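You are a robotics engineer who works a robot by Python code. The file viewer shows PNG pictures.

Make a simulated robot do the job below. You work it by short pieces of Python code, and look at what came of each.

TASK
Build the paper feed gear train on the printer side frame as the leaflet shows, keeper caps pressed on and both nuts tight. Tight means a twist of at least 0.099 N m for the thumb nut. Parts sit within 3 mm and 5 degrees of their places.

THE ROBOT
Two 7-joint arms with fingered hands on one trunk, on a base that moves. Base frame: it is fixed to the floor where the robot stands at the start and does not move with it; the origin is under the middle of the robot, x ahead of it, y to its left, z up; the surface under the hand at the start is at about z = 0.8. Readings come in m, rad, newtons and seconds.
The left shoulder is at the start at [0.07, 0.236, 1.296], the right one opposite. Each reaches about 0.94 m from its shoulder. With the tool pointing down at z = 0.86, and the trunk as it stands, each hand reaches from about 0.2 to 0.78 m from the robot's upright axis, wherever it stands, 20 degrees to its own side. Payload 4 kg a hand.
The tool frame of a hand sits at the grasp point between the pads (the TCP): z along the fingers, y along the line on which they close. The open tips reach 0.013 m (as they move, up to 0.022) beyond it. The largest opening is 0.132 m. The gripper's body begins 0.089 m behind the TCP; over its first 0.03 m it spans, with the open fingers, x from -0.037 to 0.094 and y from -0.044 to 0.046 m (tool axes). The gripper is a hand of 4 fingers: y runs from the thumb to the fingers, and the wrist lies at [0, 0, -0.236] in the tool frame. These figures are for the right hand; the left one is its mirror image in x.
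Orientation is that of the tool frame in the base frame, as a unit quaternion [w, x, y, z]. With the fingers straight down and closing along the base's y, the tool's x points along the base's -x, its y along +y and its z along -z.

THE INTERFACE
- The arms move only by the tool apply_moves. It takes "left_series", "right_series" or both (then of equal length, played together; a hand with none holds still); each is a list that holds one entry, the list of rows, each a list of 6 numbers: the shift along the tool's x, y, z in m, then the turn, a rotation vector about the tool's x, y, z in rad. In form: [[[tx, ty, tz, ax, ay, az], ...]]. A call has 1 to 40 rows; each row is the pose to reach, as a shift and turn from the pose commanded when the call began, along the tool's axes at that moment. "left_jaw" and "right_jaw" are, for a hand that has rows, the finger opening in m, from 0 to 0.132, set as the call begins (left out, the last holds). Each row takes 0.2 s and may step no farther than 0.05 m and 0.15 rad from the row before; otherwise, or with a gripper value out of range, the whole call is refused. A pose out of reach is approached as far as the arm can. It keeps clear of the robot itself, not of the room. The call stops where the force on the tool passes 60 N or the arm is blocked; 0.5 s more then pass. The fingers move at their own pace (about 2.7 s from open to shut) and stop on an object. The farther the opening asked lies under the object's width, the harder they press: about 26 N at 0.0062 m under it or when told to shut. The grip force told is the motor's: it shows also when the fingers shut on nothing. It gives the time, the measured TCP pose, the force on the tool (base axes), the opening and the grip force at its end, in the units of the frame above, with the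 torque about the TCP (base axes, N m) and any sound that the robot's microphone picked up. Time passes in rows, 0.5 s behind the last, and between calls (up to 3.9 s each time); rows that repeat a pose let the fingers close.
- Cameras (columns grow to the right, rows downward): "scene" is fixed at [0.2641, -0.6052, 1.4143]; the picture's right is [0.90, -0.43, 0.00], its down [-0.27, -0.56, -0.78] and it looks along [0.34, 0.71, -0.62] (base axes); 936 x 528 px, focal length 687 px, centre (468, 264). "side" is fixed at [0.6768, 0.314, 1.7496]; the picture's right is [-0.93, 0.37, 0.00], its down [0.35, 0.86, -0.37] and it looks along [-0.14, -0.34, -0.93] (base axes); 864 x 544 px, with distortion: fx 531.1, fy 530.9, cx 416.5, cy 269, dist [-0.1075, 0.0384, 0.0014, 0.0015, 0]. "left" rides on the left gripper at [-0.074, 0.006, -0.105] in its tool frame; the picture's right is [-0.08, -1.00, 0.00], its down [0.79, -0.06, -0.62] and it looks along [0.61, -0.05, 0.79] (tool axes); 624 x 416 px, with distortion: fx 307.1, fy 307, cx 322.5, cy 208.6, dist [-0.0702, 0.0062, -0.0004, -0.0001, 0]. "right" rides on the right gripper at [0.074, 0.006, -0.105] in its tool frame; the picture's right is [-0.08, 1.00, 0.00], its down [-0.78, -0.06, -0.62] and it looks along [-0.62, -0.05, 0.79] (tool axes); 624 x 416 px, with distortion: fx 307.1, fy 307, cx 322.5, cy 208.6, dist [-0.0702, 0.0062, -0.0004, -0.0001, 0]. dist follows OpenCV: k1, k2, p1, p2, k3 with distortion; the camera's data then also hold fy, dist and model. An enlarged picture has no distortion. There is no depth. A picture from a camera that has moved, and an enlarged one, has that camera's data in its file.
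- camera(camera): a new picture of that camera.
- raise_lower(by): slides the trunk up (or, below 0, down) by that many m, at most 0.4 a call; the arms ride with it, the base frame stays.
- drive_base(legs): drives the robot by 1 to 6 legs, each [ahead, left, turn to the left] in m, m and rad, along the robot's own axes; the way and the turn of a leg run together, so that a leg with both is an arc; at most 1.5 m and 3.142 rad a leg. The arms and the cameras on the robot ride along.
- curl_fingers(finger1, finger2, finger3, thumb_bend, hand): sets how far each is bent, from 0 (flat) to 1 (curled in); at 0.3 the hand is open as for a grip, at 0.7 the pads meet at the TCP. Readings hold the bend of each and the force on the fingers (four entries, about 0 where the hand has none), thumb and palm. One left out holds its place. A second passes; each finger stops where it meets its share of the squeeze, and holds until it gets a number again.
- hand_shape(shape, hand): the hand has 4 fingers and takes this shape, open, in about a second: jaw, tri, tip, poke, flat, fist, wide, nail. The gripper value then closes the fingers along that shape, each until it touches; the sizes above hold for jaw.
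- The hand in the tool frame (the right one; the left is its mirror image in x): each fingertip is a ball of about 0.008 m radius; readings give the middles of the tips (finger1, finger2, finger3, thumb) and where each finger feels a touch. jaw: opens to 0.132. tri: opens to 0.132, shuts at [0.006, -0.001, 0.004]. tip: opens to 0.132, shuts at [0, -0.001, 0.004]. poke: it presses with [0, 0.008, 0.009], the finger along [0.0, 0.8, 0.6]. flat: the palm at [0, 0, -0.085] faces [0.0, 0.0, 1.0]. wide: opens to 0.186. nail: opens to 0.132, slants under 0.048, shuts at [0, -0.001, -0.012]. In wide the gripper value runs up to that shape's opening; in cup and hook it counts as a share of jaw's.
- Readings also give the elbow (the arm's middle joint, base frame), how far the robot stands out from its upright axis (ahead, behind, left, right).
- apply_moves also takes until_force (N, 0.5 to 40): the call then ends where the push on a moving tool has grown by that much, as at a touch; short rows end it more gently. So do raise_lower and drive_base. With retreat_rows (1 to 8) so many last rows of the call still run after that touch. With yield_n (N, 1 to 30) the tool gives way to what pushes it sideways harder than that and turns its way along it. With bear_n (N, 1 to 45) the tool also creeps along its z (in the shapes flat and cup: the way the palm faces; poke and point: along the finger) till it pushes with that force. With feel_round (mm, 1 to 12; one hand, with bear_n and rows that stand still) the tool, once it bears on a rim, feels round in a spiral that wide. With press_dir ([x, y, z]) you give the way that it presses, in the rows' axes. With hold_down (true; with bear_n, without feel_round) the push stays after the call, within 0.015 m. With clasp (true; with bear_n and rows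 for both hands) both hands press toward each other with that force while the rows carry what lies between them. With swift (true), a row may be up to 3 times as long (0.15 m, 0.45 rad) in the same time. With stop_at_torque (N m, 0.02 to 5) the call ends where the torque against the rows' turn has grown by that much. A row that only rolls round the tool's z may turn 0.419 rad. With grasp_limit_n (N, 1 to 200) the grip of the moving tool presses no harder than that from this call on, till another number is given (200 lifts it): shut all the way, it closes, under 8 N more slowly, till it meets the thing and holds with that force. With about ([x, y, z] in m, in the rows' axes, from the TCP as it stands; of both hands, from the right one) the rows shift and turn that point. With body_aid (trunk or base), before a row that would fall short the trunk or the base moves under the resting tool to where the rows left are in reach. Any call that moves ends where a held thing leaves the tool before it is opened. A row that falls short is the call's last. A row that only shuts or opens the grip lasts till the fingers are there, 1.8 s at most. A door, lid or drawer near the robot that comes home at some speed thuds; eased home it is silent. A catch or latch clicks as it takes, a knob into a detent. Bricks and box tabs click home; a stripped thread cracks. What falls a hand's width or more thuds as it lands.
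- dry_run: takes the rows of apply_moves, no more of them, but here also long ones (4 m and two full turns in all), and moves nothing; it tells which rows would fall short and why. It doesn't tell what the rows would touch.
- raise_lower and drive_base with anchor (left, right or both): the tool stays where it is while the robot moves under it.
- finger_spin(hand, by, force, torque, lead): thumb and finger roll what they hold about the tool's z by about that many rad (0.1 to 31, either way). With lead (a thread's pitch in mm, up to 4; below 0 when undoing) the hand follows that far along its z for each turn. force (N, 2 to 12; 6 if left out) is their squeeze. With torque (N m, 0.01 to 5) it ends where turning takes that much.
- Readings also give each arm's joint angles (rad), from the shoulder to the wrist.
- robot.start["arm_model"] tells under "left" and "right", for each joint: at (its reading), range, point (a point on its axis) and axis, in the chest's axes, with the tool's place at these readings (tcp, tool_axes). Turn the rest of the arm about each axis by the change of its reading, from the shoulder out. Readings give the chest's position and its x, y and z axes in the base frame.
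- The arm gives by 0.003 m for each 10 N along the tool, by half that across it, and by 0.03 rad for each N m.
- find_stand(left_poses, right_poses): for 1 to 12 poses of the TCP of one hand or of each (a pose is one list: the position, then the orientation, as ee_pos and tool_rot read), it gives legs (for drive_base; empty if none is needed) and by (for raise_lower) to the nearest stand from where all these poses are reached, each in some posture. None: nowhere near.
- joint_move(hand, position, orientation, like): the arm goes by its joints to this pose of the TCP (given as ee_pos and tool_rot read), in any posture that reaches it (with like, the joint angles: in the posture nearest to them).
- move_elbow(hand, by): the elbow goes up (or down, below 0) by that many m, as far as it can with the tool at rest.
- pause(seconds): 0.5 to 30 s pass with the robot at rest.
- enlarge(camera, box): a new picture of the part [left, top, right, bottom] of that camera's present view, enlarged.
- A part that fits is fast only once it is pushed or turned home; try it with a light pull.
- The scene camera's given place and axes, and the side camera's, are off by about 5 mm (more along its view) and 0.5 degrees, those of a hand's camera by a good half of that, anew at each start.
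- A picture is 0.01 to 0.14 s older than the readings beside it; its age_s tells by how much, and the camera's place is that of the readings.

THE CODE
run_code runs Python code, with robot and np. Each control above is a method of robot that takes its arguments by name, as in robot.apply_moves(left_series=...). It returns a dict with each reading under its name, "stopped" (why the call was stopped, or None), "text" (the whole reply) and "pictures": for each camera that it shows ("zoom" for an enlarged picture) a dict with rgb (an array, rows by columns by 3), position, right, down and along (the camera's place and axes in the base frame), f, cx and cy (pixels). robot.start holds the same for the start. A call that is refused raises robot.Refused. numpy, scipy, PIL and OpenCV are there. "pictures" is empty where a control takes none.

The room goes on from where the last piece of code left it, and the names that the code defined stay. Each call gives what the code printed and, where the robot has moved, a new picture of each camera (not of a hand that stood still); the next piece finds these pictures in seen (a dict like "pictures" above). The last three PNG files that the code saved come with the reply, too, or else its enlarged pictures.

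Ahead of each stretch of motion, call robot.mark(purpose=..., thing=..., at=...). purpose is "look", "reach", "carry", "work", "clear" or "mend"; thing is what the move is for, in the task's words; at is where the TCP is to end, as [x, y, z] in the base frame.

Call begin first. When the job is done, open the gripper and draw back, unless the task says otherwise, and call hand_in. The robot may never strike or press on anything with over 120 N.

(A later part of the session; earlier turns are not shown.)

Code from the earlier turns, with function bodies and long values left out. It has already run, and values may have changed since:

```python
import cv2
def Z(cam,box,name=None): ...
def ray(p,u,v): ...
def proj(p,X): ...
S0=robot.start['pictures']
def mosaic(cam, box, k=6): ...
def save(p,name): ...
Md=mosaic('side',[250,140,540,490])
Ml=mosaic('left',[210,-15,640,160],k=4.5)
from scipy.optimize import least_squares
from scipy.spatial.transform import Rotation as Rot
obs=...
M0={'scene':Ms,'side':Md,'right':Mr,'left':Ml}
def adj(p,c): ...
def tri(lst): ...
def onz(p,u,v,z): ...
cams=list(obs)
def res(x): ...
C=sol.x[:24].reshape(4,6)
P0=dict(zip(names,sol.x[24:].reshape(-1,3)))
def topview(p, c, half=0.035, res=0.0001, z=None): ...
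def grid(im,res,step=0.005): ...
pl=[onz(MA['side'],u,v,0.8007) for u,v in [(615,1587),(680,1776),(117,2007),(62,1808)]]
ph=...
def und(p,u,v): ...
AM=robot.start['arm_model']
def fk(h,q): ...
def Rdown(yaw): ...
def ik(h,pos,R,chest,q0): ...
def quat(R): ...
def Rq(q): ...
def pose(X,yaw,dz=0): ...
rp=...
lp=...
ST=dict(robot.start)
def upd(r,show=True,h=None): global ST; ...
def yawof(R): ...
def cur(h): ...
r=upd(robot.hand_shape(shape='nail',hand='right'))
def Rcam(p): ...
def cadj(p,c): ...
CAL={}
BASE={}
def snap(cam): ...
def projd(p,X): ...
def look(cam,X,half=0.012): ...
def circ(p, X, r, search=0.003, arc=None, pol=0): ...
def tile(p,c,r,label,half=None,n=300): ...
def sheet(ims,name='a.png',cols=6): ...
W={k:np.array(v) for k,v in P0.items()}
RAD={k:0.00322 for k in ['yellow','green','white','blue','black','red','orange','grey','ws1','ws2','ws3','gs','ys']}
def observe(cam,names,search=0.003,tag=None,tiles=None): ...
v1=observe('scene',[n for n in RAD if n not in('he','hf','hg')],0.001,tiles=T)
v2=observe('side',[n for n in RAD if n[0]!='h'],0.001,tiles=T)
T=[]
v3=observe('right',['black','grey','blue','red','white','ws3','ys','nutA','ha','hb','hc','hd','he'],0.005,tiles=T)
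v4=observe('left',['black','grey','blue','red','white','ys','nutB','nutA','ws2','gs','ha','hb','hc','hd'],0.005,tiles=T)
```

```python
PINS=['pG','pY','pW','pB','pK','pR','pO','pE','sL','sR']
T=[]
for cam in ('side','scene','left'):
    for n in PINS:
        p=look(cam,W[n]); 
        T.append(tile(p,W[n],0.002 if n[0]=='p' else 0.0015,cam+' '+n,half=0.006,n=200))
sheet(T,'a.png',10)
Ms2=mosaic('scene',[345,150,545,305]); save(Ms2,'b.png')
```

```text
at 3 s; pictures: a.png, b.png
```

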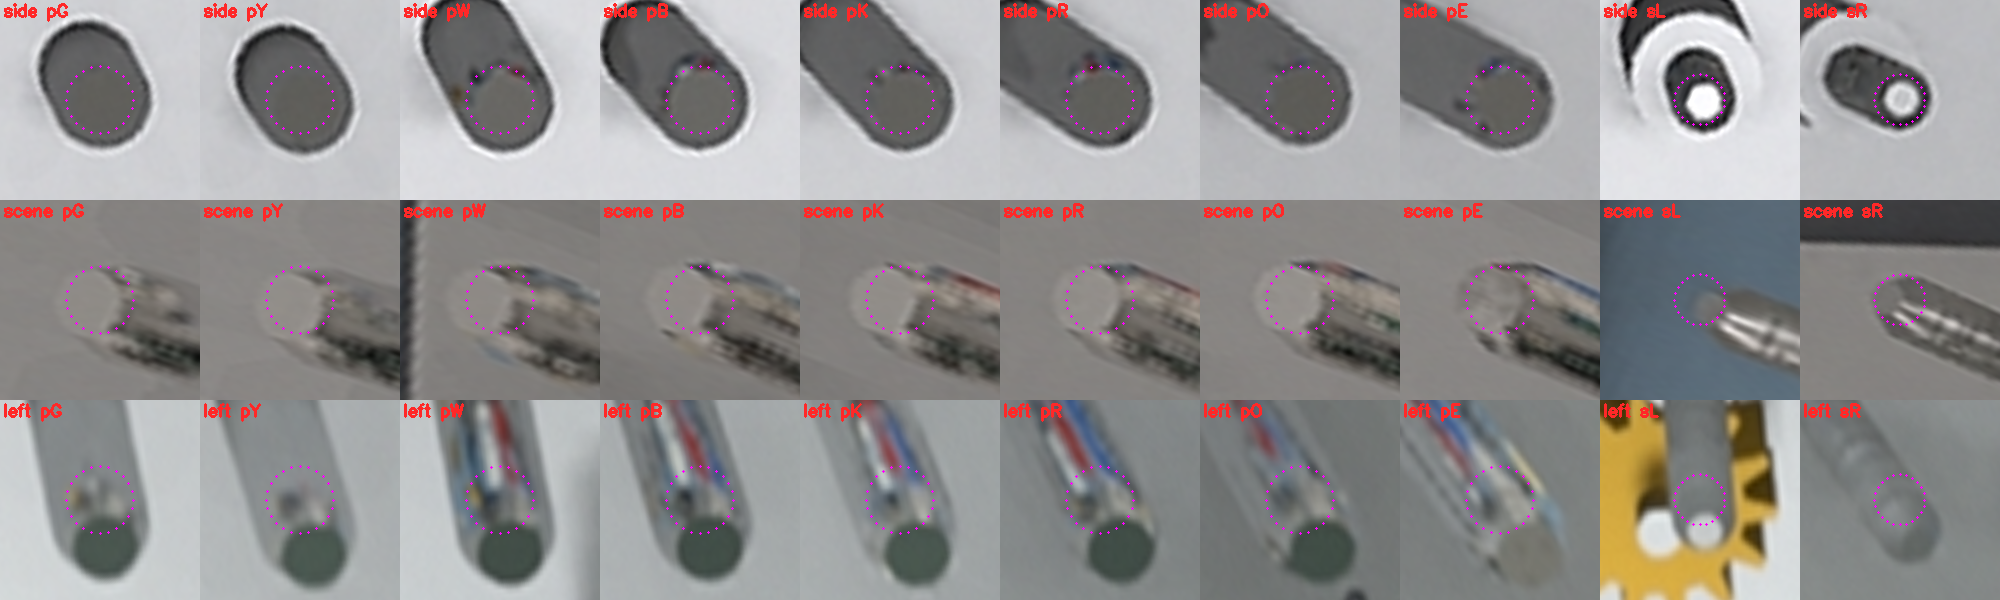

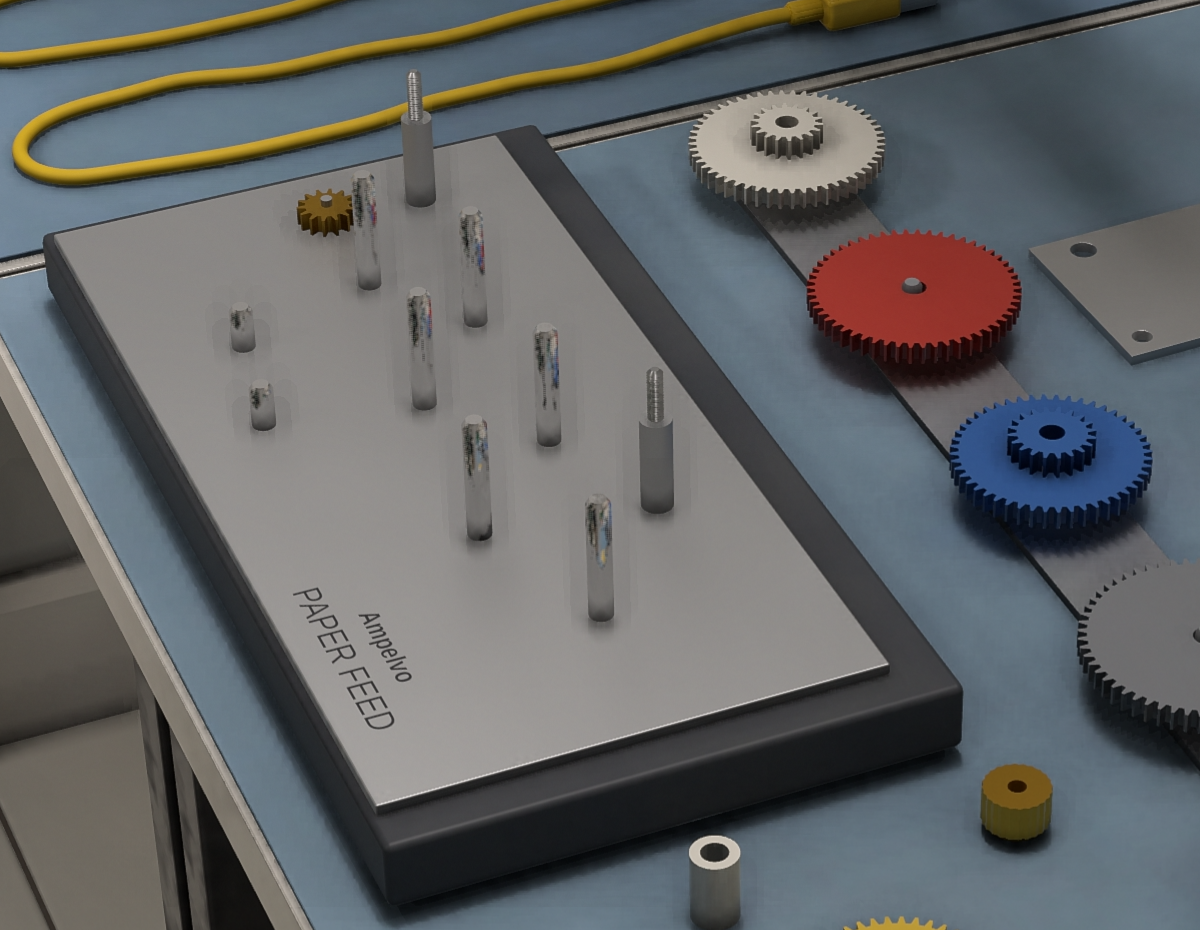

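```python
man={'side':dict(pG=(100,102),pY=(101,103),pW=(104,103),pB=(102,102),pK=(104,103),pR=(103,101),pO=(103,99),pE=(105,101),sL=(103,102),sR=(102,99)),
'scene':dict(pG=(90,99),pY=(91,101),pW=(81,100),pB=(84,99),pK=(85,99),pR=(89,99),pO=(91,98),pE=(94,100),sL=(108,106),sR=(93,97)),
'left':dict(pG=(105,148),pY=(113,155),pW=(111,153),pB=(109,149),pK=(118,153),pR=(121,151),pO=(122,151),pE=(131,157),sL=(104,131),sR=(110,143))}
def nrm(p,X):
    X=np.asarray(X)-p['position']; z=X@p['along']; return np.stack([X@p['right']/z,X@p['down']/z],-1)
for cam,v in (('side',v2),('scene',v1),('left',v4)):
    b=cadj(BASE[cam],CAL[cam])
    for n,(u,w) in man[cam].items():
        v['obs'][n]=tuple(nrm(b,W[n]+np.array([-(w-99.5),-(u-99.5),0])*0.00006))
old={}
for c in cams:
    p=M0[c]; old[c]=dict(cam=c,pose={k:p[k] for k in p if k!='rgb'},obs={n:((u+0.0-p['cx'])/p['f'],(v-p['cy'])/p['f']) for n,(u,v) in obs[c].items() if n in W and n[0] not in 'ps'},pre=True)
for k,(u,v) in dict(a=(599.5,1617.5),b=(628.5,1770),c=(499.5,1711),d=(434.5,1824),e=(310.5,1780),f=(238.5,1883),g=(99.5,1838)).items():
    old['side']['obs']['h'+k]=((u-Md['cx'])/Md['f'],(v-Md['cy'])/Md['f'])
for k in ('pG','pY','pW','pB','pK','pO','sL','sR'):
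    u,v=obs['left'][k]; old['left']['obs'][k]=((u-Ml['cx'])/Ml['f'],(v-Ml['cy'])/Ml['f'])
VIEWS=[v1,v2,v3,v4]+list(old.values())
GROUPS=[['fFR','fFL','fBL','fBR'],['pW','pB','pK','pR','pO','pE'],['pG','pY'],['sL','sR'],['ws1','ws2','ws3'],['cap1','cap2','cap3'],['nutA','nutB'],['h'+k for k in 'abcdefg'],['white','blue','black'],['green','red','grey']]
def BA(show=True):
    nm=sorted({n for v in VIEWS for n in v['obs']}); ix={n:i for i,n in enumerate(nm)}
    hv=[i for i,v in enumerate(VIEWS) if v['cam'] in('left','right')]
    x0=np.r_[np.concatenate([CAL[c] for c in cams]),np.zeros(6*len(hv)),np.concatenate([W[n] for n in nm])]
    def f(x,rep=False):
        Cc=dict(zip(cams,x[:24].reshape(4,6))); D=x[24:24+6*len(hv)].reshape(-1,6); X=x[24+6*len(hv):].reshape(-1,3); r=[]
        for c in cams:
            s=1 if c in('scene','side') else 0.55
            r+=[Cc[c][:3]/(np.array([0.004,0.004,0.007])*s),Cc[c][3:]/(0.006*s)]
        for i,v in enumerate(VIEWS):
            q=cadj(v['pose'],Cc[v['cam']])
            if i in hv:
                d=D[hv.index(i)]; q=adj(q,d); s=4 if v.get('pre') else 1
                r+=[d[:3]/(0.0005*np.array([s,s,1])),d[3:]/(0.0015*np.array([1,1,max(1,s/2)]))]
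            ns=list(v['obs']); XX=X[[ix[n] for n in ns]]
            e=(nrm(q,XX)-np.array([v['obs'][n] for n in ns]))*np.linalg.norm(XX-q['position'],axis=1)[:,None]
            r.append(e.ravel()/(0.0003 if v.get('pre') else 0.00012))
            if rep: print(v['cam'],v.get('tag'),'rms mm %.2f'%(1000*np.sqrt((e**2).mean())),'worst',ns[np.argmax(np.abs(e).max(1))],np.round(D[hv.index(i)]*1000,1) if i in hv else '')
        for g in GROUPS:
            z=np.array([X[ix[n],2] for n in g]); r.append((z-z.mean())/0.0002)
        r.append(((X-x0[24+6*len(hv):].reshape(-1,3))/0.05).ravel())
        return np.concatenate(r)
    s=least_squares(f,x0,loss='soft_l1',x_scale=0.001)
    if show: f(s.x,True)
    for c,v in zip(cams,s.x[:24].reshape(4,6)): CAL[c]=v; print(c,v*1000)
    for n,X in zip(nm,s.x[24+6*len(hv):].reshape(-1,3)): W[n]=X
BA()
print({n:np.round(W[n],4).tolist() for n in W})

from scipy.spatial.transform import Slerp
def rows_for(h,wps,v=0.035,w=0.12,nmin=2,rnd=0.03,hold=0):
    # wps: list of (pos, yaw in deg or R or None). Rounded corners, eased start and end. Rows relative to the present pose.
    p0,R0=cur(h); P=[p0]; Rs=[R0]
    for p,R in wps:
        P.append(np.array(p,float)); Rs.append(Rs[-1] if R is None else (R if np.ndim(R)==2 else Rdown(np.radians(R))))
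    S=[];Q=[]
    for i in range(len(P)-1):
        d=np.linalg.norm(P[i+1]-P[i]); rv=Rot.from_matrix(Rs[i].T@Rs[i+1]).as_rotvec()
        m=max(2,int(max(d/0.001,np.linalg.norm(rv)/0.01)))
        for t in np.arange(m)/m: S.append(P[i]+(P[i+1]-P[i])*t); Q.append(Rot.from_matrix(R0.T@Rs[i])*Rot.from_rotvec(rv*t))
    S.append(P[-1]); Q.append(Rot.from_matrix(R0.T@Rs[-1]))
    S=np.array(S); V=np.array([q.as_rotvec() for q in Q])
    if len(wps)>1 and rnd>0:
        k=int(rnd/0.001/2); S2=S.copy()
        for i in range(len(S)):
            kk=min(k,i,len(S)-1-i); S2[i]=S[i-kk:i+kk+1].mean(0)
        S=S2
    c=np.r_[0,np.cumsum(np.maximum(np.linalg.norm(np.diff(S,axis=0),axis=1)/v,np.linalg.norm(np.diff(V,axis=0),axis=1)/w)+1e-9)]
    L=c[-1]; n=int(max(nmin,np.ceil(L+min(2,L))))
    sp=np.minimum(np.minimum(np.arange(n)+0.6,n-np.arange(n)-0.4),2.0); s=np.cumsum(sp)/sp.sum()*L
    rows=[]
    for si in s:
        p=np.array([np.interp(si,c,S[:,j]) for j in range(3)]); rv=np.array([np.interp(si,c,V[:,j]) for j in range(3)])
        rows.append([float(a) for a in np.r_[R0.T@(p-p0),rv]])
    return rows+[rows[-1]]*hold
def go(h,wps,jaw=None,v=0.035,w=0.12,nmin=2,rnd=0.03,hold=0,show=True,**kw):
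    rows=rows_for(h,wps,v,w,nmin,rnd,hold)
    a={h+'_series':[rows]}
    if jaw is not None: a[h+'_jaw']=jaw
    r=robot.apply_moves(**a,**kw); upd(r,show,h)
    extra=[l for l in r['text'].split('\n') if l and not(l.startswith(('left_','right_','clock','trunk','robot x','stands','chest')))]
    if extra: print('  TEXT:',extra)
    return r
robot.mark(purpose='reach',thing='yellow gear',at=[0.573,-0.027,0.80])
r=go('right',[(W['yellow']+[0,0,0.06],0)],jaw=0.048)
print(r['right_fingertips'],r['right_bend'])
```

```text
scene None rms mm 0.04 worst sR 
side None rms mm 0.06 worst pE 
right None rms mm 0.02 worst grey [-0.1 -0.   0.1  0.4  0.3 -0.3]
left None rms mm 0.09 worst sR [-0.   0.  -0.5  0.2 -0.4  0.2]
scene None rms mm 0.24 worst fFL 
side None rms mm 0.15 worst fFL 
right None rms mm 0.21 worst cap3 [ 0.1 -0.7 -0.1 -0.6 -0.2 -0.4]
left None rms mm 0.15 worst pY [ 0.3  0.2  0.7  0.3  0.3 -0.3]
scene [ 1.623  -0.6897 13.4872 -3.7435 -5.1839  1.6437]
side [-0.9112 -1.3947  3.038  -4.2841 -0.737   1.5811]
right [-1.239  -1.5101 -0.543   0.5163 -2.2966  0.9794]
left [-1.2684  0.1649 -3.5674  0.7533 -1.6422 -2.4518]
{'black': [0.684, -0.0417, 0.8221], 'blue': [0.6891, 0.1179, 0.822], 'cap1': [0.4985, -0.1902, 0.8105], 'cap2': [0.5973, -0.2132, 0.8105], 'cap3': [0.6077, -0.1413, 0.8104], 'enc': [0.6813, -0.1215, 0.8177], 'fBL': [0.6191, 0.3023, 0.8237], 'fBR': [0.6108, 0.0519, 0.8236], 'fFL': [0.496, 0.3065, 0.8235], 'fFR': [0.4879, 0.0555, 0.8236], 'green': [0.5027, -0.2553, 0.816], 'grey': [0.6866, 0.0382, 0.8161], 'gs': [0.5088, -0.2145, 0.8121], 'mot': [0.5627, 0.2816, 0.8306], 'nutA': [0.6237, 0.0135, 0.812], 'nutB': [0.5765, -0.1781, 0.8121], 'orange': [0.5628, -0.2594, 0.8081], 'pB': [0.5796, 0.2211, 0.8568], 'pE': [0.5595, 0.0968, 0.8567], 'pG': [0.5229, 0.2359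, 0.8359], 'pK': [0.5544, 0.1929, 0.8568], 'pO': [0.5461, 0.1375, 0.8568], 'pR': [0.5759, 0.1655, 0.8568], 'pW': [0.5618, 0.2487, 0.8568], 'pY': [0.5159, 0.2019, 0.8359], 'peg1': [0.6779, -0.1979, 0.8153], 'peg2': [0.586, -0.2601, 0.8155], 'sL': [0.5886, 0.2807, 0.8629], 'sR': [0.5888, 0.1301, 0.8627], 'white': [0.6942, 0.2774, 0.822], 'ws1': [0.5506, 0.0161, 0.818], 'ws2': [0.5539, -0.2154, 0.818], 'ws3': [0.7145, -0.2535, 0.818], 'yellow': [0.5746, -0.0254, 0.8051], 'ys': [0.6154, -0.1729, 0.8061], 'red': [0.6923, 0.1977, 0.8161], 'ha': [0.7446, 0.1689, 0.8029], 'hb': [0.7509, 0.2117, 0.8029], 'hc': [0.7796, 0.1826, 0.8029], 'hd': [0.8065, 0.2048, 0.8028], 'he': [0.8351, 0.1805, 0.8029], 'hf': [0.8624, 0.1991, 0.8029], 'hg': [0.8951, 0.1729, 0.8029]}
right pos [ 0.575  -0.0263  0.8659] yaw -0.1 tilt [-0.11  0.  ] F [-0.2, -0.6, 0.2] T [0.0, -0.01, 0.01] open 0.0488 grip 0.1 ff [0.0, 0.0, 0.0, 0.1, 0.0, 0.0]
  t 6.8 stopped: None
  TEXT: ["right joints allow a turn about the tool's z of: [1.396, -4.712]"]
[[0.0235, 0.1032, -0.0123], [-0.0002, 0.0334, -0.0113], [-0.0229, 0.1036, -0.0124], [0.0004, -0.0329, -0.0124]] [0.01, 0.59, 0.01, 0.42]
at 7 s; pictures: scene, right, side
```

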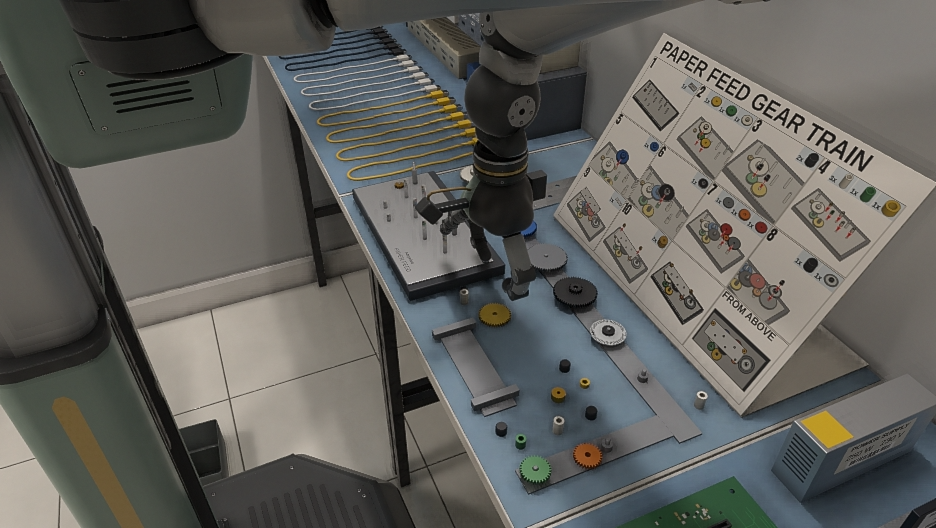

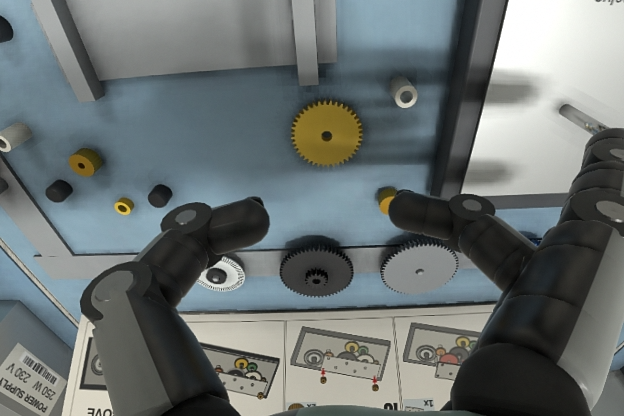

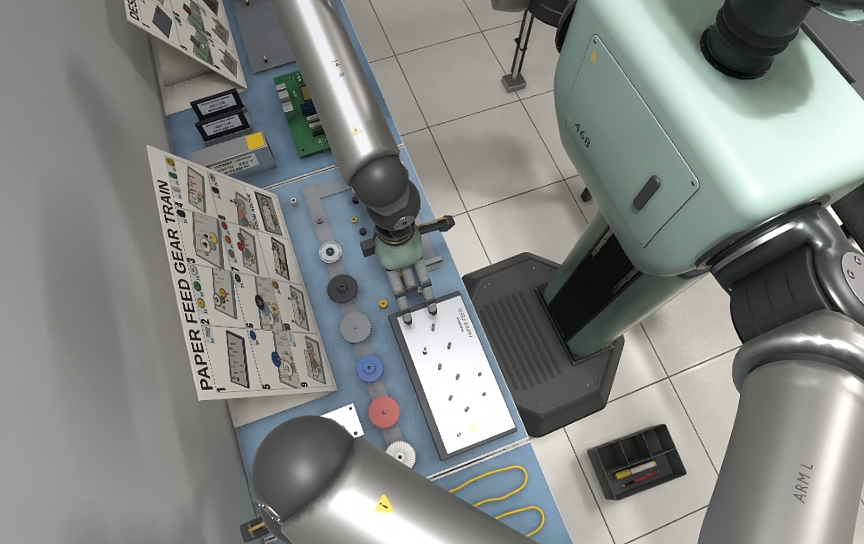

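```python
def tool2w(h,t):
    p,R=cur(h); return p+R@np.array(t,float)
def w2tool(h,X):
    p,R=cur(h); return R.T@(np.array(X,float)-p)
snap('right'); snap('scene'); snap('side')
a=Z('right',[120,150,330,290]); b=Z('right',[350,150,560,290])
save(np.hstack([a['rgb'],b['rgb']]),'a.png')
save(look('scene',tool2w('right',[0,0.02,-0.04]),0.08),'b.png')
T=[]
v=observe('right',['yellow','ws1','black','grey','ys','nutB','ws2'],0.004,tiles=T)
```

```text
right yellow [0.1  0.99] 9.1 | right ws1 [0.13 1.04] 8.4 | right black [0.   0.96] 7.7 | right grey [0.06 0.77] 8.4 | right ys [-0.07  0.96] 12.1 | right nutB [-0.16  1.1 ] 9.5 |
at 7 s; pictures: a.png, b.png
```

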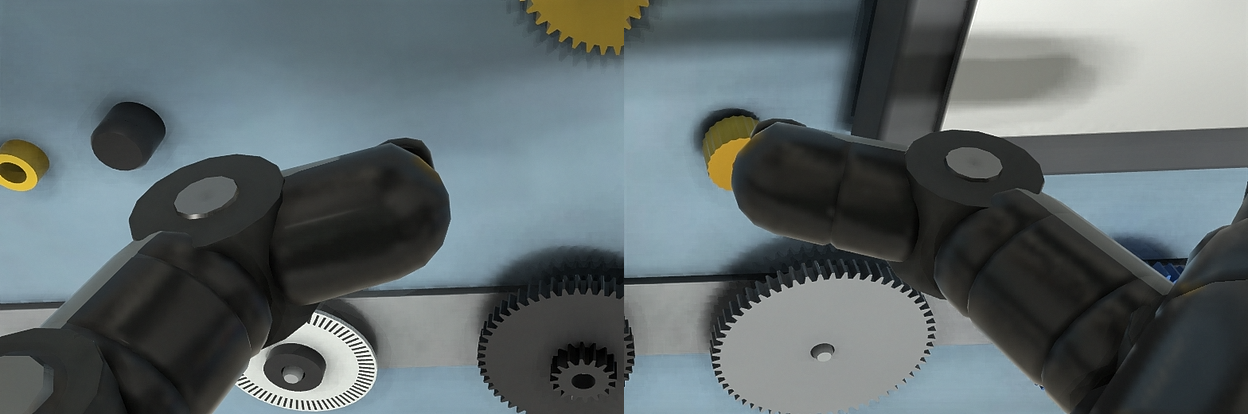

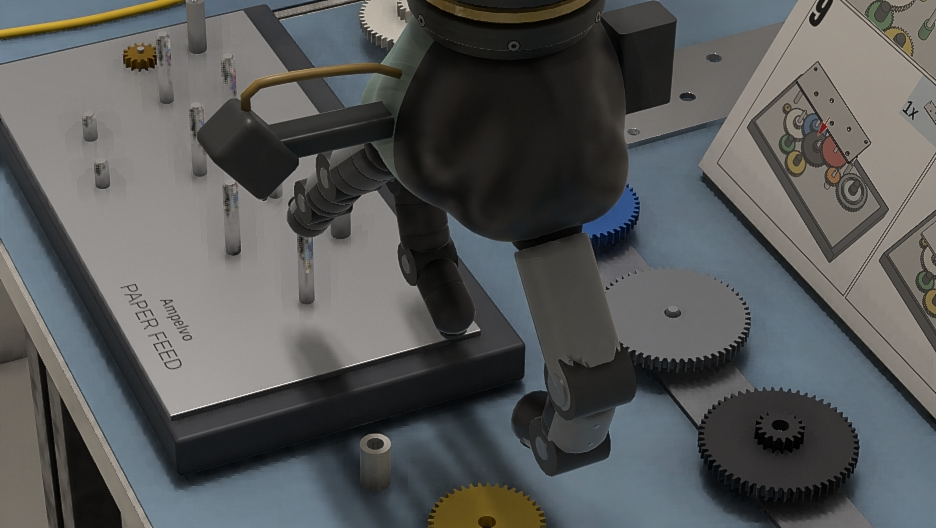

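```python
VIEWS.append(v); BA(show=False)
def onplane_tool(h,p,u,v,axis,val):
    p0,R=cur(h); o=R.T@(np.array(p['position'])-p0); d=R.T@ray(p,u,v)
    return o+d*(val-o[axis])/d[axis]
ac=cadj(a,CAL['right']); bc=cadj(b,CAL['right'])
for nm,p,u,v_,x in [('thumb dip',ac,205,198,0.011),('thumb dip rimL',ac,130,222,0.0105),('thumb dip rimR',ac,281,178,0.0105),('thumb pip',ac,10,385,0.011),('thumb tip inner',ac,451,212,0.0),('thumb tip c',ac,398,200,0),('nail',ac,430,150,0.003),('nail0',ac,430,150,0.0),('f dip',bc,974-624,162,0.009),('f dip rim',bc,1043-624,180,0.0085),('f dip rim2',bc,907-624,155,0.0085),('f tip inner',bc,732-624,175,0),('f nail',bc,755-624,130,0.003)]:
    print(nm,onplane_tool('right',p,u,v_,0,x))
bb=cadj(BASE['right'],CAL['right'])
for nm,u,v_,x in [('thumb pip',107,287,0.011),('f1 dip',614,150,0.032),('f1 pip',610,209,0.032)]:
    print(nm,onplane_tool('right',bb,*und(bb,u,v_),0,x))
bb=cadj(S0['right'],CAL['right']); ST_=dict(ST); ST.update(right_ee_pos=robot.start['right_ee_pos'],right_tool_rot=robot.start['right_tool_rot'])
for nm,u,v_,x in [('open thumb dip',145,214,0.011),('open thumb pip',128,272,0.011),('open f1 dip',538,138,0.032),('open f1 pip',565,194,0.032)]:
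    print(nm,onplane_tool('right',bb,*und(bb,u,v_),0,x))
ST.update(ST_)
print({n:np.round(W[n],4).tolist() for n in ('yellow','pY','pG','green','ws1')})
```

```text
scene [ 1.1701 -0.8023 12.9401 -3.6153 -4.6872  2.018 ]
side [-1.119  -1.2586  2.0955 -4.3172 -0.4869  2.1683]
right [-1.6326 -1.3544 -0.7933  0.4695 -2.2147  1.1329]
left [-1.5084  0.0385 -4.1418  0.8075 -2.009  -2.0172]
thumb dip [ 0.011  -0.0497 -0.0214]
thumb dip rimL [ 0.0105 -0.0582 -0.0246]
thumb dip rimR [ 0.0105 -0.0412 -0.0176]
thumb pip [ 0.011  -0.0594 -0.0498]
thumb tip inner [ 0.     -0.0216 -0.0139]
thumb tip c [ 0.     -0.0297 -0.0106]
nail [ 0.003  -0.0256 -0.0032]
nail0 [ 0.     -0.0269  0.001 ]
f dip [ 0.009   0.0521 -0.0221]
f dip rim [ 0.0085  0.0589 -0.0257]
f dip rim2 [ 0.0085  0.0451 -0.0193]
f tip inner [ 0.      0.0252 -0.0105]
f nail [ 0.003   0.0294 -0.0043]
thumb pip [ 0.011  -0.0632 -0.0521]
f1 dip [ 0.032   0.0871 -0.0294]
f1 pip [ 0.032   0.0663 -0.0551]
open thumb dip [ 0.011  -0.0671 -0.018 ]
open thumb pip [ 0.011  -0.059  -0.0466]
open f1 dip [ 0.032   0.0691 -0.0192]
open f1 pip [ 0.032   0.0595 -0.0484]
{'yellow': [0.5746, -0.0252, 0.8051], 'pY': [0.5161, 0.2023, 0.836], 'pG': [0.5231, 0.2364, 0.836], 'green': [0.5026, -0.2553, 0.8161], 'ws1': [0.5507, 0.0164, 0.8181]}
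at 7 s; pictures: none, as the robot has not moved
```

```python
MA={c:cadj(M0[c],CAL[c]) for c in cams}
def poly(pts,z): return np.array([onz(MA['side'],u,v,z)[:2] for u,v in pts])
TZ=0.8002; FZ=0.8237
BOX={'base':(poly([(828,1055),(1255,903),(1612,1755),(1147,1941)],0.821),0.821),
 'fplate':(np.array([W[k][:2] for k in('fFR','fBR','fBL','fFL')]),FZ),
 'rail1':(poly([(858,428),(1019,379),(1025,398),(864,447)],0.812),0.812),
 'rail2':(poly([(983,748),(1149,692),(1157,716),(990,771)],0.812),0.812),
 'rest':(poly([(872,411),(983,377),(1143,763),(1028,803)],0.803),0.803),
 'strip1':(poly([(303,279),(385,252),(985,2003),(885,2043)],0.803),0.803),
 'strip2':(poly([(395,273),(880,122),(906,192),(420,346)],0.803),0.803),
 'cover':(poly([(615,1587),(680,1776),(117,2007),(62,1808)],0.803),0.803)}
for k in BOX: print(k,BOX[k][0].round(4).tolist())
W['peg1']=W['peg1']+[0.001,0.0016,0.0022]; W['peg2']=W['peg2']+[0.0014,0.0022,0.0022]
GR=dict(yellow=0.021,green=0.016,white=0.027,blue=0.025,black=0.029,red=0.028,orange=0.015,grey=0.03,enc=0.022,ws1=0.0057,ws2=0.0057,ws3=0.0057,gs=0.0057,ys=0.0057,cap1=0.0065,cap2=0.0065,cap3=0.0065,nutA=0.008,nutB=0.008)
PINION=dict(white=0.010,blue=0.011,black=0.009,enc=0.008)
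def cyls(skip=()):
    L=[]
    for n,r in GR.items():
        if n in skip: continue
        X=W[n]
        if n in PINION: L+=[(n,X[0],X[1],r,X[2]-0.006),(n,X[0],X[1],PINION[n],X[2])]
        else: L.append((n,X[0],X[1],r,X[2]))
    for n in PINS:
        if n in skip: continue
        X=W[n]; L.append((n,X[0],X[1],0.003 if n[0]=='p' else 0.002,X[2]))
        if n[0]=='s': L.append((n,X[0],X[1],0.004,0.850))
    L+=[('mot',*W['mot'][:2],0.008,0.8306),('peg1',*W['peg1'][:2],0.006,0.8177),('peg2',*W['peg2'][:2],0.006,0.8177)]
    return L
def handspheres(h,shape,o):
    a=o/2+0.009; ch=[]
    idle=lambda x:[(x,0.1035,-0.012),(x,0.087,-0.029),(x,0.066,-0.055),(x,0.038,-0.088)]
    if shape=='nail':
        f=lambda s:[(0,s*a,-0.012),(0,s*(a+0.019),-0.022),(0,s*(0.062+(a-0.033)*0.7),-0.051),(0,s*0.036,-0.088)]
        ch=[f(1),f(-1),idle(0.023),idle(-0.023)]
    else:
        f=lambda s,x=0:[(x,s*a,0.0045),(x,s*(a+TIPD(a)),-0.017),(x,s*(0.06+(a-0.074)*0.4),-0.047),(x,s*0.036,-0.088)]
        ch=[f(1),f(-1)]+([idle(0.023),idle(-0.023)] if shape=='tip' else [f(1,0.023),f(1,-0.023)])
    S=[]
    for c in ch:
        c=np.array(c); rr=[0.0083,0.0105,0.0115,0.012]
        for i in range(3):
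            for t in np.linspace(0,1,6): S.append(np.r_[c[i]+(c[i+1]-c[i])*t,rr[i]+(rr[i+1]-rr[i])*t])
    S.append([0.074 if h=='right' else -0.074,0.006,-0.112,0.025])
    return np.array(S)
TIPD=lambda a:0.008-0.013*(a-0.009)/0.065
def clear(h,shape,o,pos,yaw,skip=(),nobox=()):
    S=handspheres(h,shape,o); P=S[:,:3]@Rdown(np.radians(yaw)).T+pos; best=(1,'')
    for n,x,y,r,z in cyls(skip):
        d=np.hypot(np.maximum(np.hypot(P[:,0]-x,P[:,1]-y)-r,0),np.maximum(P[:,2]-z,0))-S[:,3]
        if d.min()<best[0]: best=(d.min(),n)
    for n,(pg,z) in BOX.items():
        if n in nobox: continue
        c=(pg*1e4).astype(np.float32)
        dh=np.array([max(0,-cv2.pointPolygonTest(c,(float(q[0]*1e4),float(q[1]*1e4)),True))/1e4 for q in P])
        d=np.hypot(dh,np.maximum(P[:,2]-z,0))-S[:,3]
        if d.min()<best[0]: best=(d.min(),n)
    # leaflet board
    ins=(P[:,1]<0.131+S[:,3])&(P[:,1]>-0.3)
    if ins.any():
        nrm_=np.array([-0.87,0.03,0.49]); d=((P[ins]-np.array([0.757,0.131,0.803]))@nrm_-S[ins,3]).min()
        if d<best[0]: best=(d,'leaflet')
    return best
def scan(h,shape,o,pos,skip=(),nobox=(),yaws=range(-60,241,10)):
    print(h,shape,' '.join('%d:%.0f%s'%(y,*(lambda b:(b[0]*1000,b[1] if b[0]<0.004 else ''))(clear(h,shape,o,np.array(pos),y,skip,nobox))) for y in yaws))
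X=W['yellow']
scan('right','nail',0.048,[X[0],X[1],TZ-0.003],['yellow'])
scan('right','tip',0.052,[X[0],X[1],TZ+0.0128],['yellow'])
scan('right','jaw',0.052,[X[0],X[1],TZ+0.0128],['yellow'])
X=W['pY']
scan('right','nail',0.048,[X[0],X[1],FZ-0.003],['yellow'],['fplate','base'])
scan('right','tip',0.052,[X[0],X[1],FZ+0.0128],['yellow'],['fplate','base'])
```

```text
base [[0.6244, 0.0419], [0.4854, 0.0461], [0.4945, 0.3133], [0.6337, 0.3093]]
fplate [[0.488, 0.0558], [0.611, 0.0521], [0.6194, 0.3028], [0.4963, 0.307]]
rail1 [[0.5379, -0.1569], [0.482, -0.1537], [0.4828, -0.1464], [0.5386, -0.1496]]
rail2 [[0.5423, -0.0363], [0.4862, -0.0341], [0.4871, -0.0256], [0.5432, -0.0282]]
rest [[0.53, -0.1656], [0.491, -0.1635], [0.4957, -0.0156], [0.5349, -0.0168]]
strip1 [[0.6903, -0.2851], [0.6613, -0.2846], [0.6807, 0.3072], [0.7101, 0.3064]]
strip2 [[0.6607, -0.2755], [0.4867, -0.2691], [0.4886, -0.2397], [0.6617, -0.2457]]
cover [[0.7378, 0.1627], [0.7383, 0.2189], [0.9036, 0.2177], [0.9031, 0.1613]]
right nail -60:-5grey -50:-9grey -40:-10base -30:-10fplate -20:-10fplate -10:-10fplate 0:-10fplate 10:-10fplate 20:-10fplate 30:-10ws1 40:-10fplate 50:-10base 60:-8base 70:2rest 80:0rest 90:-6rail2 100:-9rail2 110:-7rail2 120:-2rest 130:-3nutA 140:-2rest 150:-2rest 160:-2rest 170:-2rest 180:1cap3 190:1ws1 200:-7ws1 210:-10ws1 220:-7ws1 230:-3black 240:-9black
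right tip -60:-2rail2 -50:1grey -40:-4base -30:-7fplate -20:-7fplate -10:-7fplate 0:-7fplate 10:-7fplate 20:-7fplate 30:-7fplate 40:-7fplate 50:-7fplate 60:-4base 70:1rest 80:-1rest 90:-6rail2 100:-8rail2 110:-7rail2 120:-2rail2 130:4 140:10 150:14 160:14 170:14 180:9 190:4ws1 200:-1ws1 210:-3ws1 220:-1ws1 230:3black 240:1black
right jaw -60:-2rail2 -50:4 -40:10 -30:6 -20:-0ws1 -10:-7ws1 0:-9ws1 10:-4ws1 20:-1ws1 30:-3ws1 40:-2rest 50:-4ws1 60:-9ws1 70:-8rail2 80:-3rail2 90:-6rail2 100:-8rail2 110:-7rail2 120:-4rail2 130:-8rail2 140:-7rail2 150:-2rest 160:1rest 170:5 180:9 190:4ws1 200:-1ws1 210:-3ws1 220:-1ws1 230:4ws1 240:6
right nail -60:-4sL -50:-4pW -40:-4pW -30:-8sL -20:-6pG -10:-9pG 0:-4pG 10:2pG 20:1pO 30:1pO 40:7 50:2pR 60:-1pR 70:-7pK 80:-9pK 90:-3pK 100:-2pB 110:-4pB 120:3pB 130:-4pW 140:-4pW 150:-0pG 160:-6pG 170:-9pG 180:-4pG 190:-3pE 200:1pO 210:-9sR 220:-2pO 230:1pO 240:-9sR
right tip -60:-3sL -50:-2sL -40:6 -30:-8sL -20:-7pG -10:-8pG 0:-5pG 10:2pG 20:7 30:13 40:11 50:5 60:-2pK 70:-9pK 80:-10pK 90:-5pK 100:2pK 110:9 120:15 130:11 140:6 150:-0pG 160:-7pG 170:-8pG 180:-5pG 190:-3pE 200:7 210:-7sR 220:1sR 230:2sR 240:-8sR
at 7 s; pictures: none, as the robot has not moved
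```

```python
X=W['yellow']
scan('right','nail',0.048,[X[0],X[1],TZ-0.003],['yellow'],['rest'],range(68,86,2))
go('right',[([X[0],X[1],0.845],55),([X[0],X[1],0.822],75)],rnd=0.01)
T=[]
v=observe('right',['yellow','ws1','ys','nutB','ws2','gs','nutA','black','grey'],0.004,tiles=T)
print(w2tool('right',W['yellow']))
```

```text
right nail 68:3base 70:5 72:4rail2 74:2rail2 76:2rail2 78:1rail2 80:0rail2 82:-1rail2 84:-2rail2
right pos [ 0.5729 -0.0246  0.8214] yaw 74.9 tilt [-0.18 -0.14] F [-0.3, -0.5, 0.2] T [-0.01, 0.02, 0.03] open 0.0488 grip 0.0 ff [0.0, 0.1, 0.0, 0.0, 0.1, 0.0]
  t 9.9 stopped: None
  TEXT: ["right joints allow a turn about the tool's z of: [2.793, -3.316]"]
right yellow [-0.56  1.57] 7.7 | right ws1 [-0.67  1.76] 14.7 | right nutA [-0.34  1.87] 9.8 | right black [-0.13  1.73] 8.7 | right grey [-0.1   1.97] 8.8 | 
[ 0.0001 -0.0019  0.0163]
at 10 s; pictures: scene, right, side, 209_zoom.png, 210_zoom.png, 211_zoom.png
```

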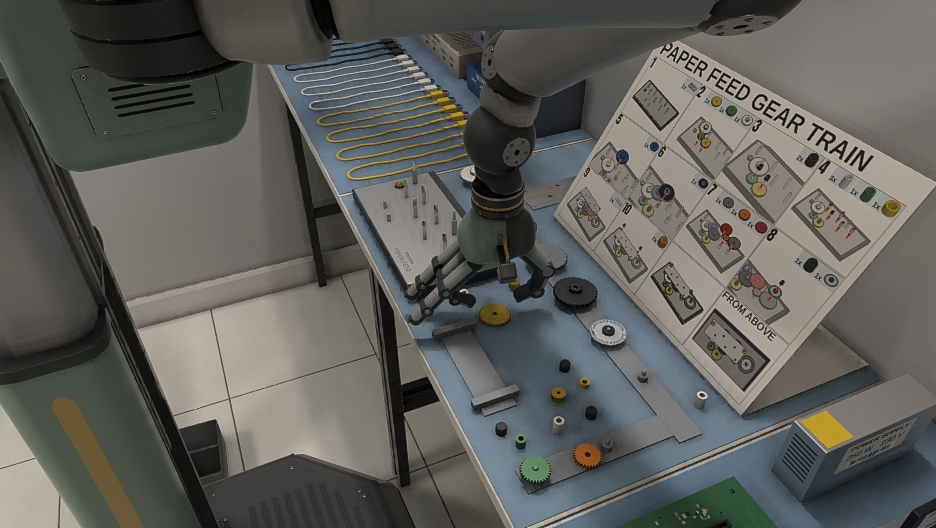

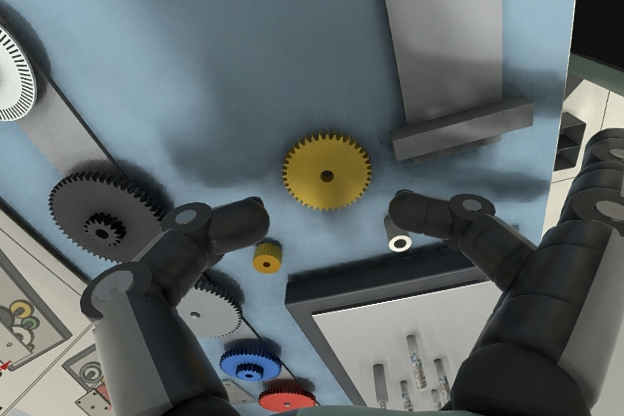

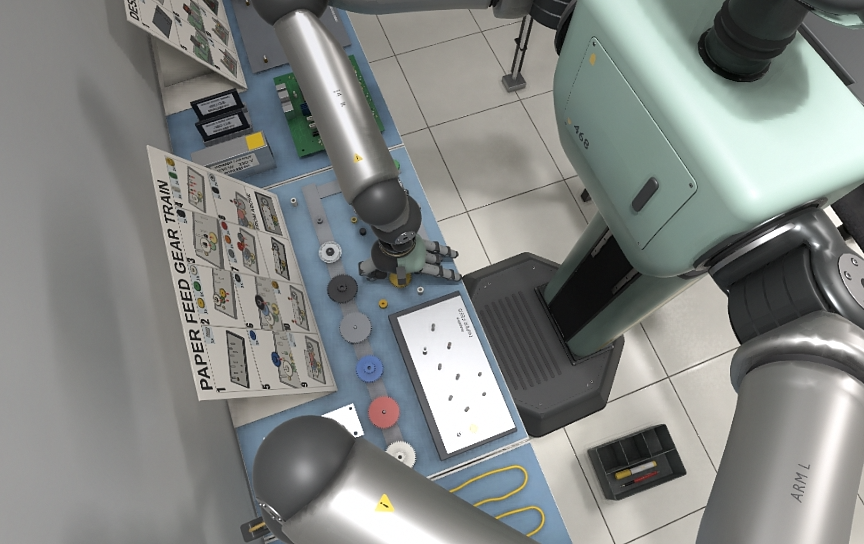

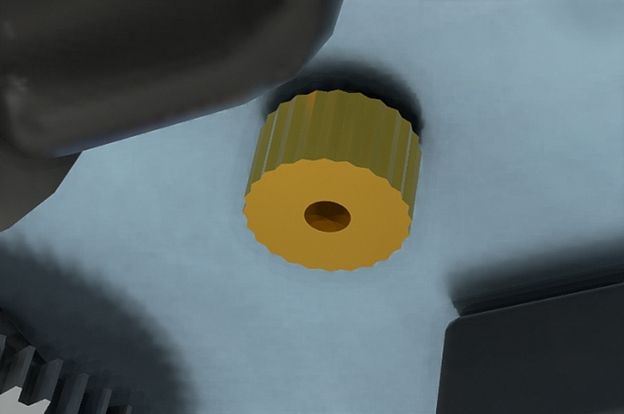

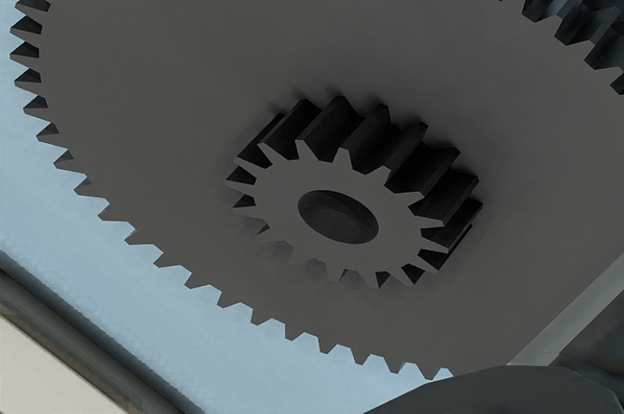

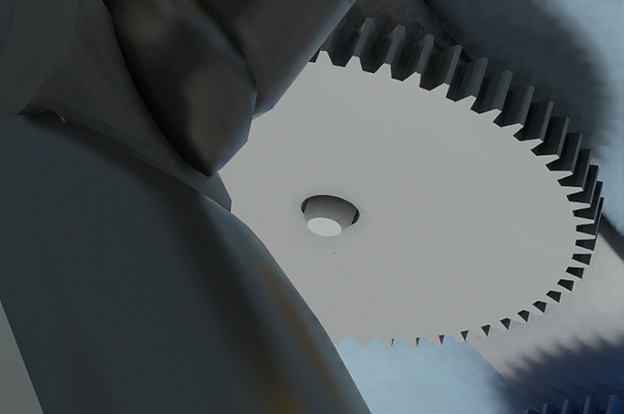

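```python
VIEWS.append(v); BA(show=True)
def local(h,n,r=None,search=0.004,arc=None,X=None):
    # place of a feature as the hand's own camera sees it now, in the frame of the readings
    snap(h); X=W[n] if X is None else X
    p=look(h,X,max(0.012,1.5*(r or 0))); c,s=circ(p,X,r or RAD[n],search,arc); return c,s,p
c,s,p=local('right','yellow'); print(c,W['yellow'],w2tool('right',c))
save(tile(p,c,RAD['yellow'],'y'),'a.png')
```

```text
scene None rms mm 0.04 worst sR 
side None rms mm 0.06 worst pE 
right None rms mm 0.03 worst black [-0.   0.4  0.1  0.5  0.2 -0.7]
left None rms mm 0.09 worst sR [-0.   0.  -0.5  0.2 -0.5  0.1]
scene None rms mm 0.24 worst fFL 
side None rms mm 0.15 worst fFL 
right None rms mm 0.21 worst cap3 [ 0.1 -0.1 -0.1 -0.6 -0.2 -0.8]
left None rms mm 0.15 worst pY [ 0.2  0.4  0.7  0.3  0.3 -0.4]
right None rms mm 0.03 worst black [-0.  -0.4  0.1 -0.2 -0.2  0.7]
right None rms mm 0.03 worst yellow [ 0.  -0.1 -0.1 -0.3  0.3 -0.3]
scene [-0.0085 -0.5022 13.2223 -3.5603 -4.6099  2.11  ]
side [-0.2751 -1.4051  2.6361 -4.3639 -0.1997  2.1853]
right [-1.499  -2.428  -1.242   0.6189 -2.2047  1.4122]
left [-1.6847  0.7062 -3.2314  0.686  -2.1279 -1.9678]
[ 0.5735 -0.0248  0.805 ] [ 0.5735 -0.025   0.805 ] [-0.     -0.0007  0.0164]
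at 10 s; pictures: a.png
```

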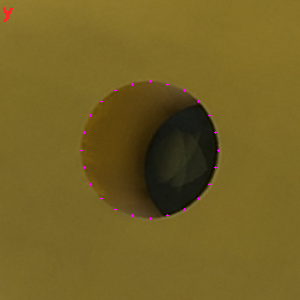

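```python
Rt=Rdown(np.radians(72)); tgt=c-Rt@np.array([0,0.0012,0])
r=go('right',[([tgt[0],tgt[1],0.812],72),([tgt[0],tgt[1],0.792],72)],v=0.004,rnd=0.004,until_force=2.5)
print(r['right_fingertips'])
snap('right'); save(Z('right',[220,140,440,287]),'a.png')
```

```text
right pos [ 0.5737 -0.0247  0.7983] yaw 72.2 tilt [0.41 0.02] F [0.2, 0.8, 1.7] T [-0.02, 0.04, -0.01] open 0.0484 grip 0.1 ff [0.1, 2.5, 0.0, 0.1, 0.1, 0.0]
  t 12.3 stopped: stopped in row 10 (right hand): the force on the tool changed by as much as was asked; the commanded pose now lies on the row's line, as far along as the tool got
  TEXT: ["right joints allow a turn about the tool's z of: [2.793, -3.316]", "stopped in row 10 (right hand): the force on the tool changed by as much as was asked; the commanded pose now lies on the row's line, as far along as the tool got"]
[[0.0235, 0.1032, -0.0123], [-0.0002, 0.0334, -0.0113], [-0.0229, 0.1036, -0.0124], [0.0002, -0.0338, -0.0136]]
at 12 s; pictures: scene, right, side, a.png
```

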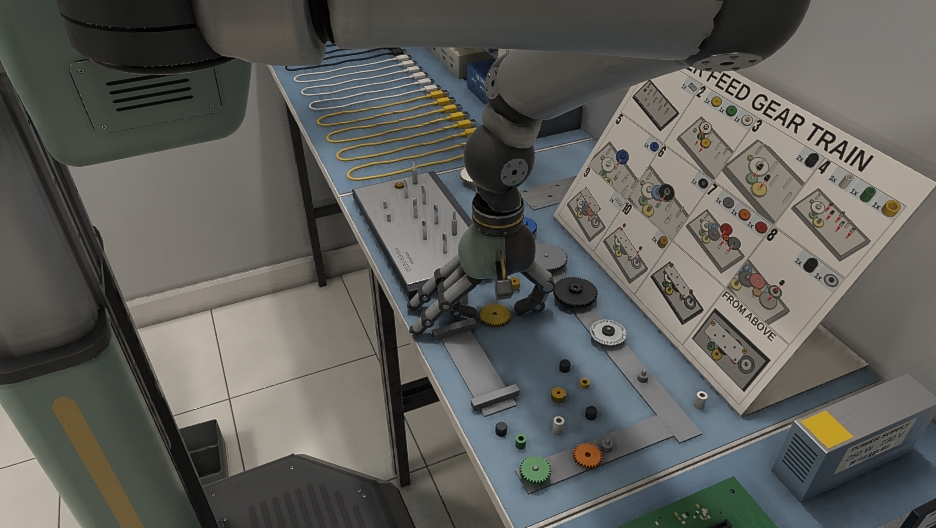

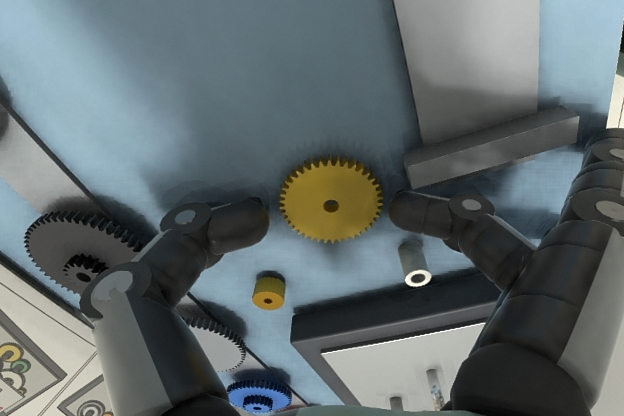

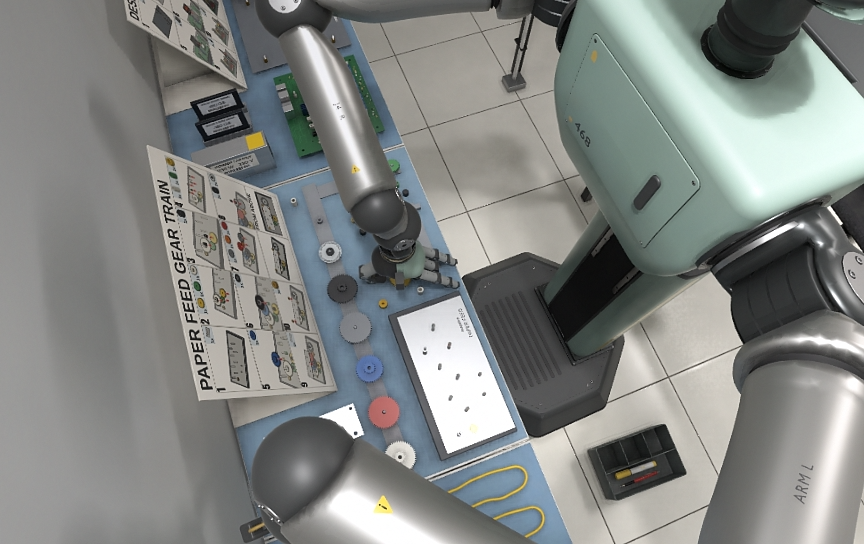

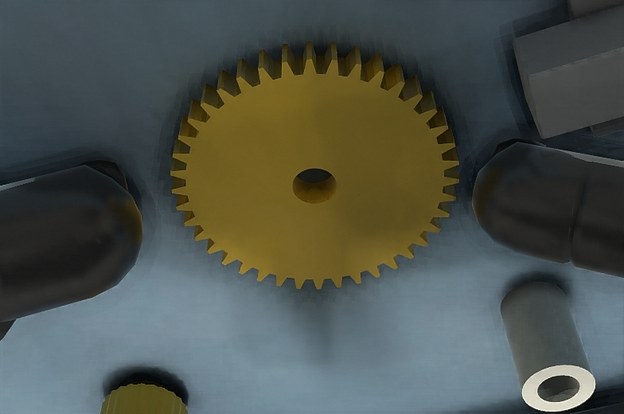

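```python
def still(h,n=2,jaw=None,show=True,**kw):
    a={h+'_series':[[[0.0]*6]*n]}
    if jaw is not None: a[h+'_jaw']=jaw
    r=robot.apply_moves(**a,**kw); upd(r,show,h)
    extra=[l for l in r['text'].split('\n') if l and not(l.startswith(('left_','right_','clock','trunk','robot x','stands','chest','right joints','left joints')))]
    if extra: print('  TEXT:',extra)
    return r
r=still('right',3,jaw=0.0,grasp_limit_n=6,bear_n=2.5)
print(r['right_fingertips'])
snap('right'); save(Z('right',[220,140,440,287]),'a.png')
```

```text
right pos [ 0.5722 -0.0235  0.7981] yaw 72.3 tilt [-0.3   0.21] F [-1.4, -0.2, 5.3] T [0.14, 0.4, 0.02] open 0.0312 grip 5.0 ff [2.5, 3.4, 2.0, 0.0, 3.9, 0.0]
  t 14.2 stopped: None
[[0.0232, 0.0971, -0.0066], [-0.0001, 0.0233, -0.0113], [-0.023, 0.0958, -0.007], [-0.0004, -0.0263, -0.0123]]
at 14 s; pictures: scene, right, side, a.png
```

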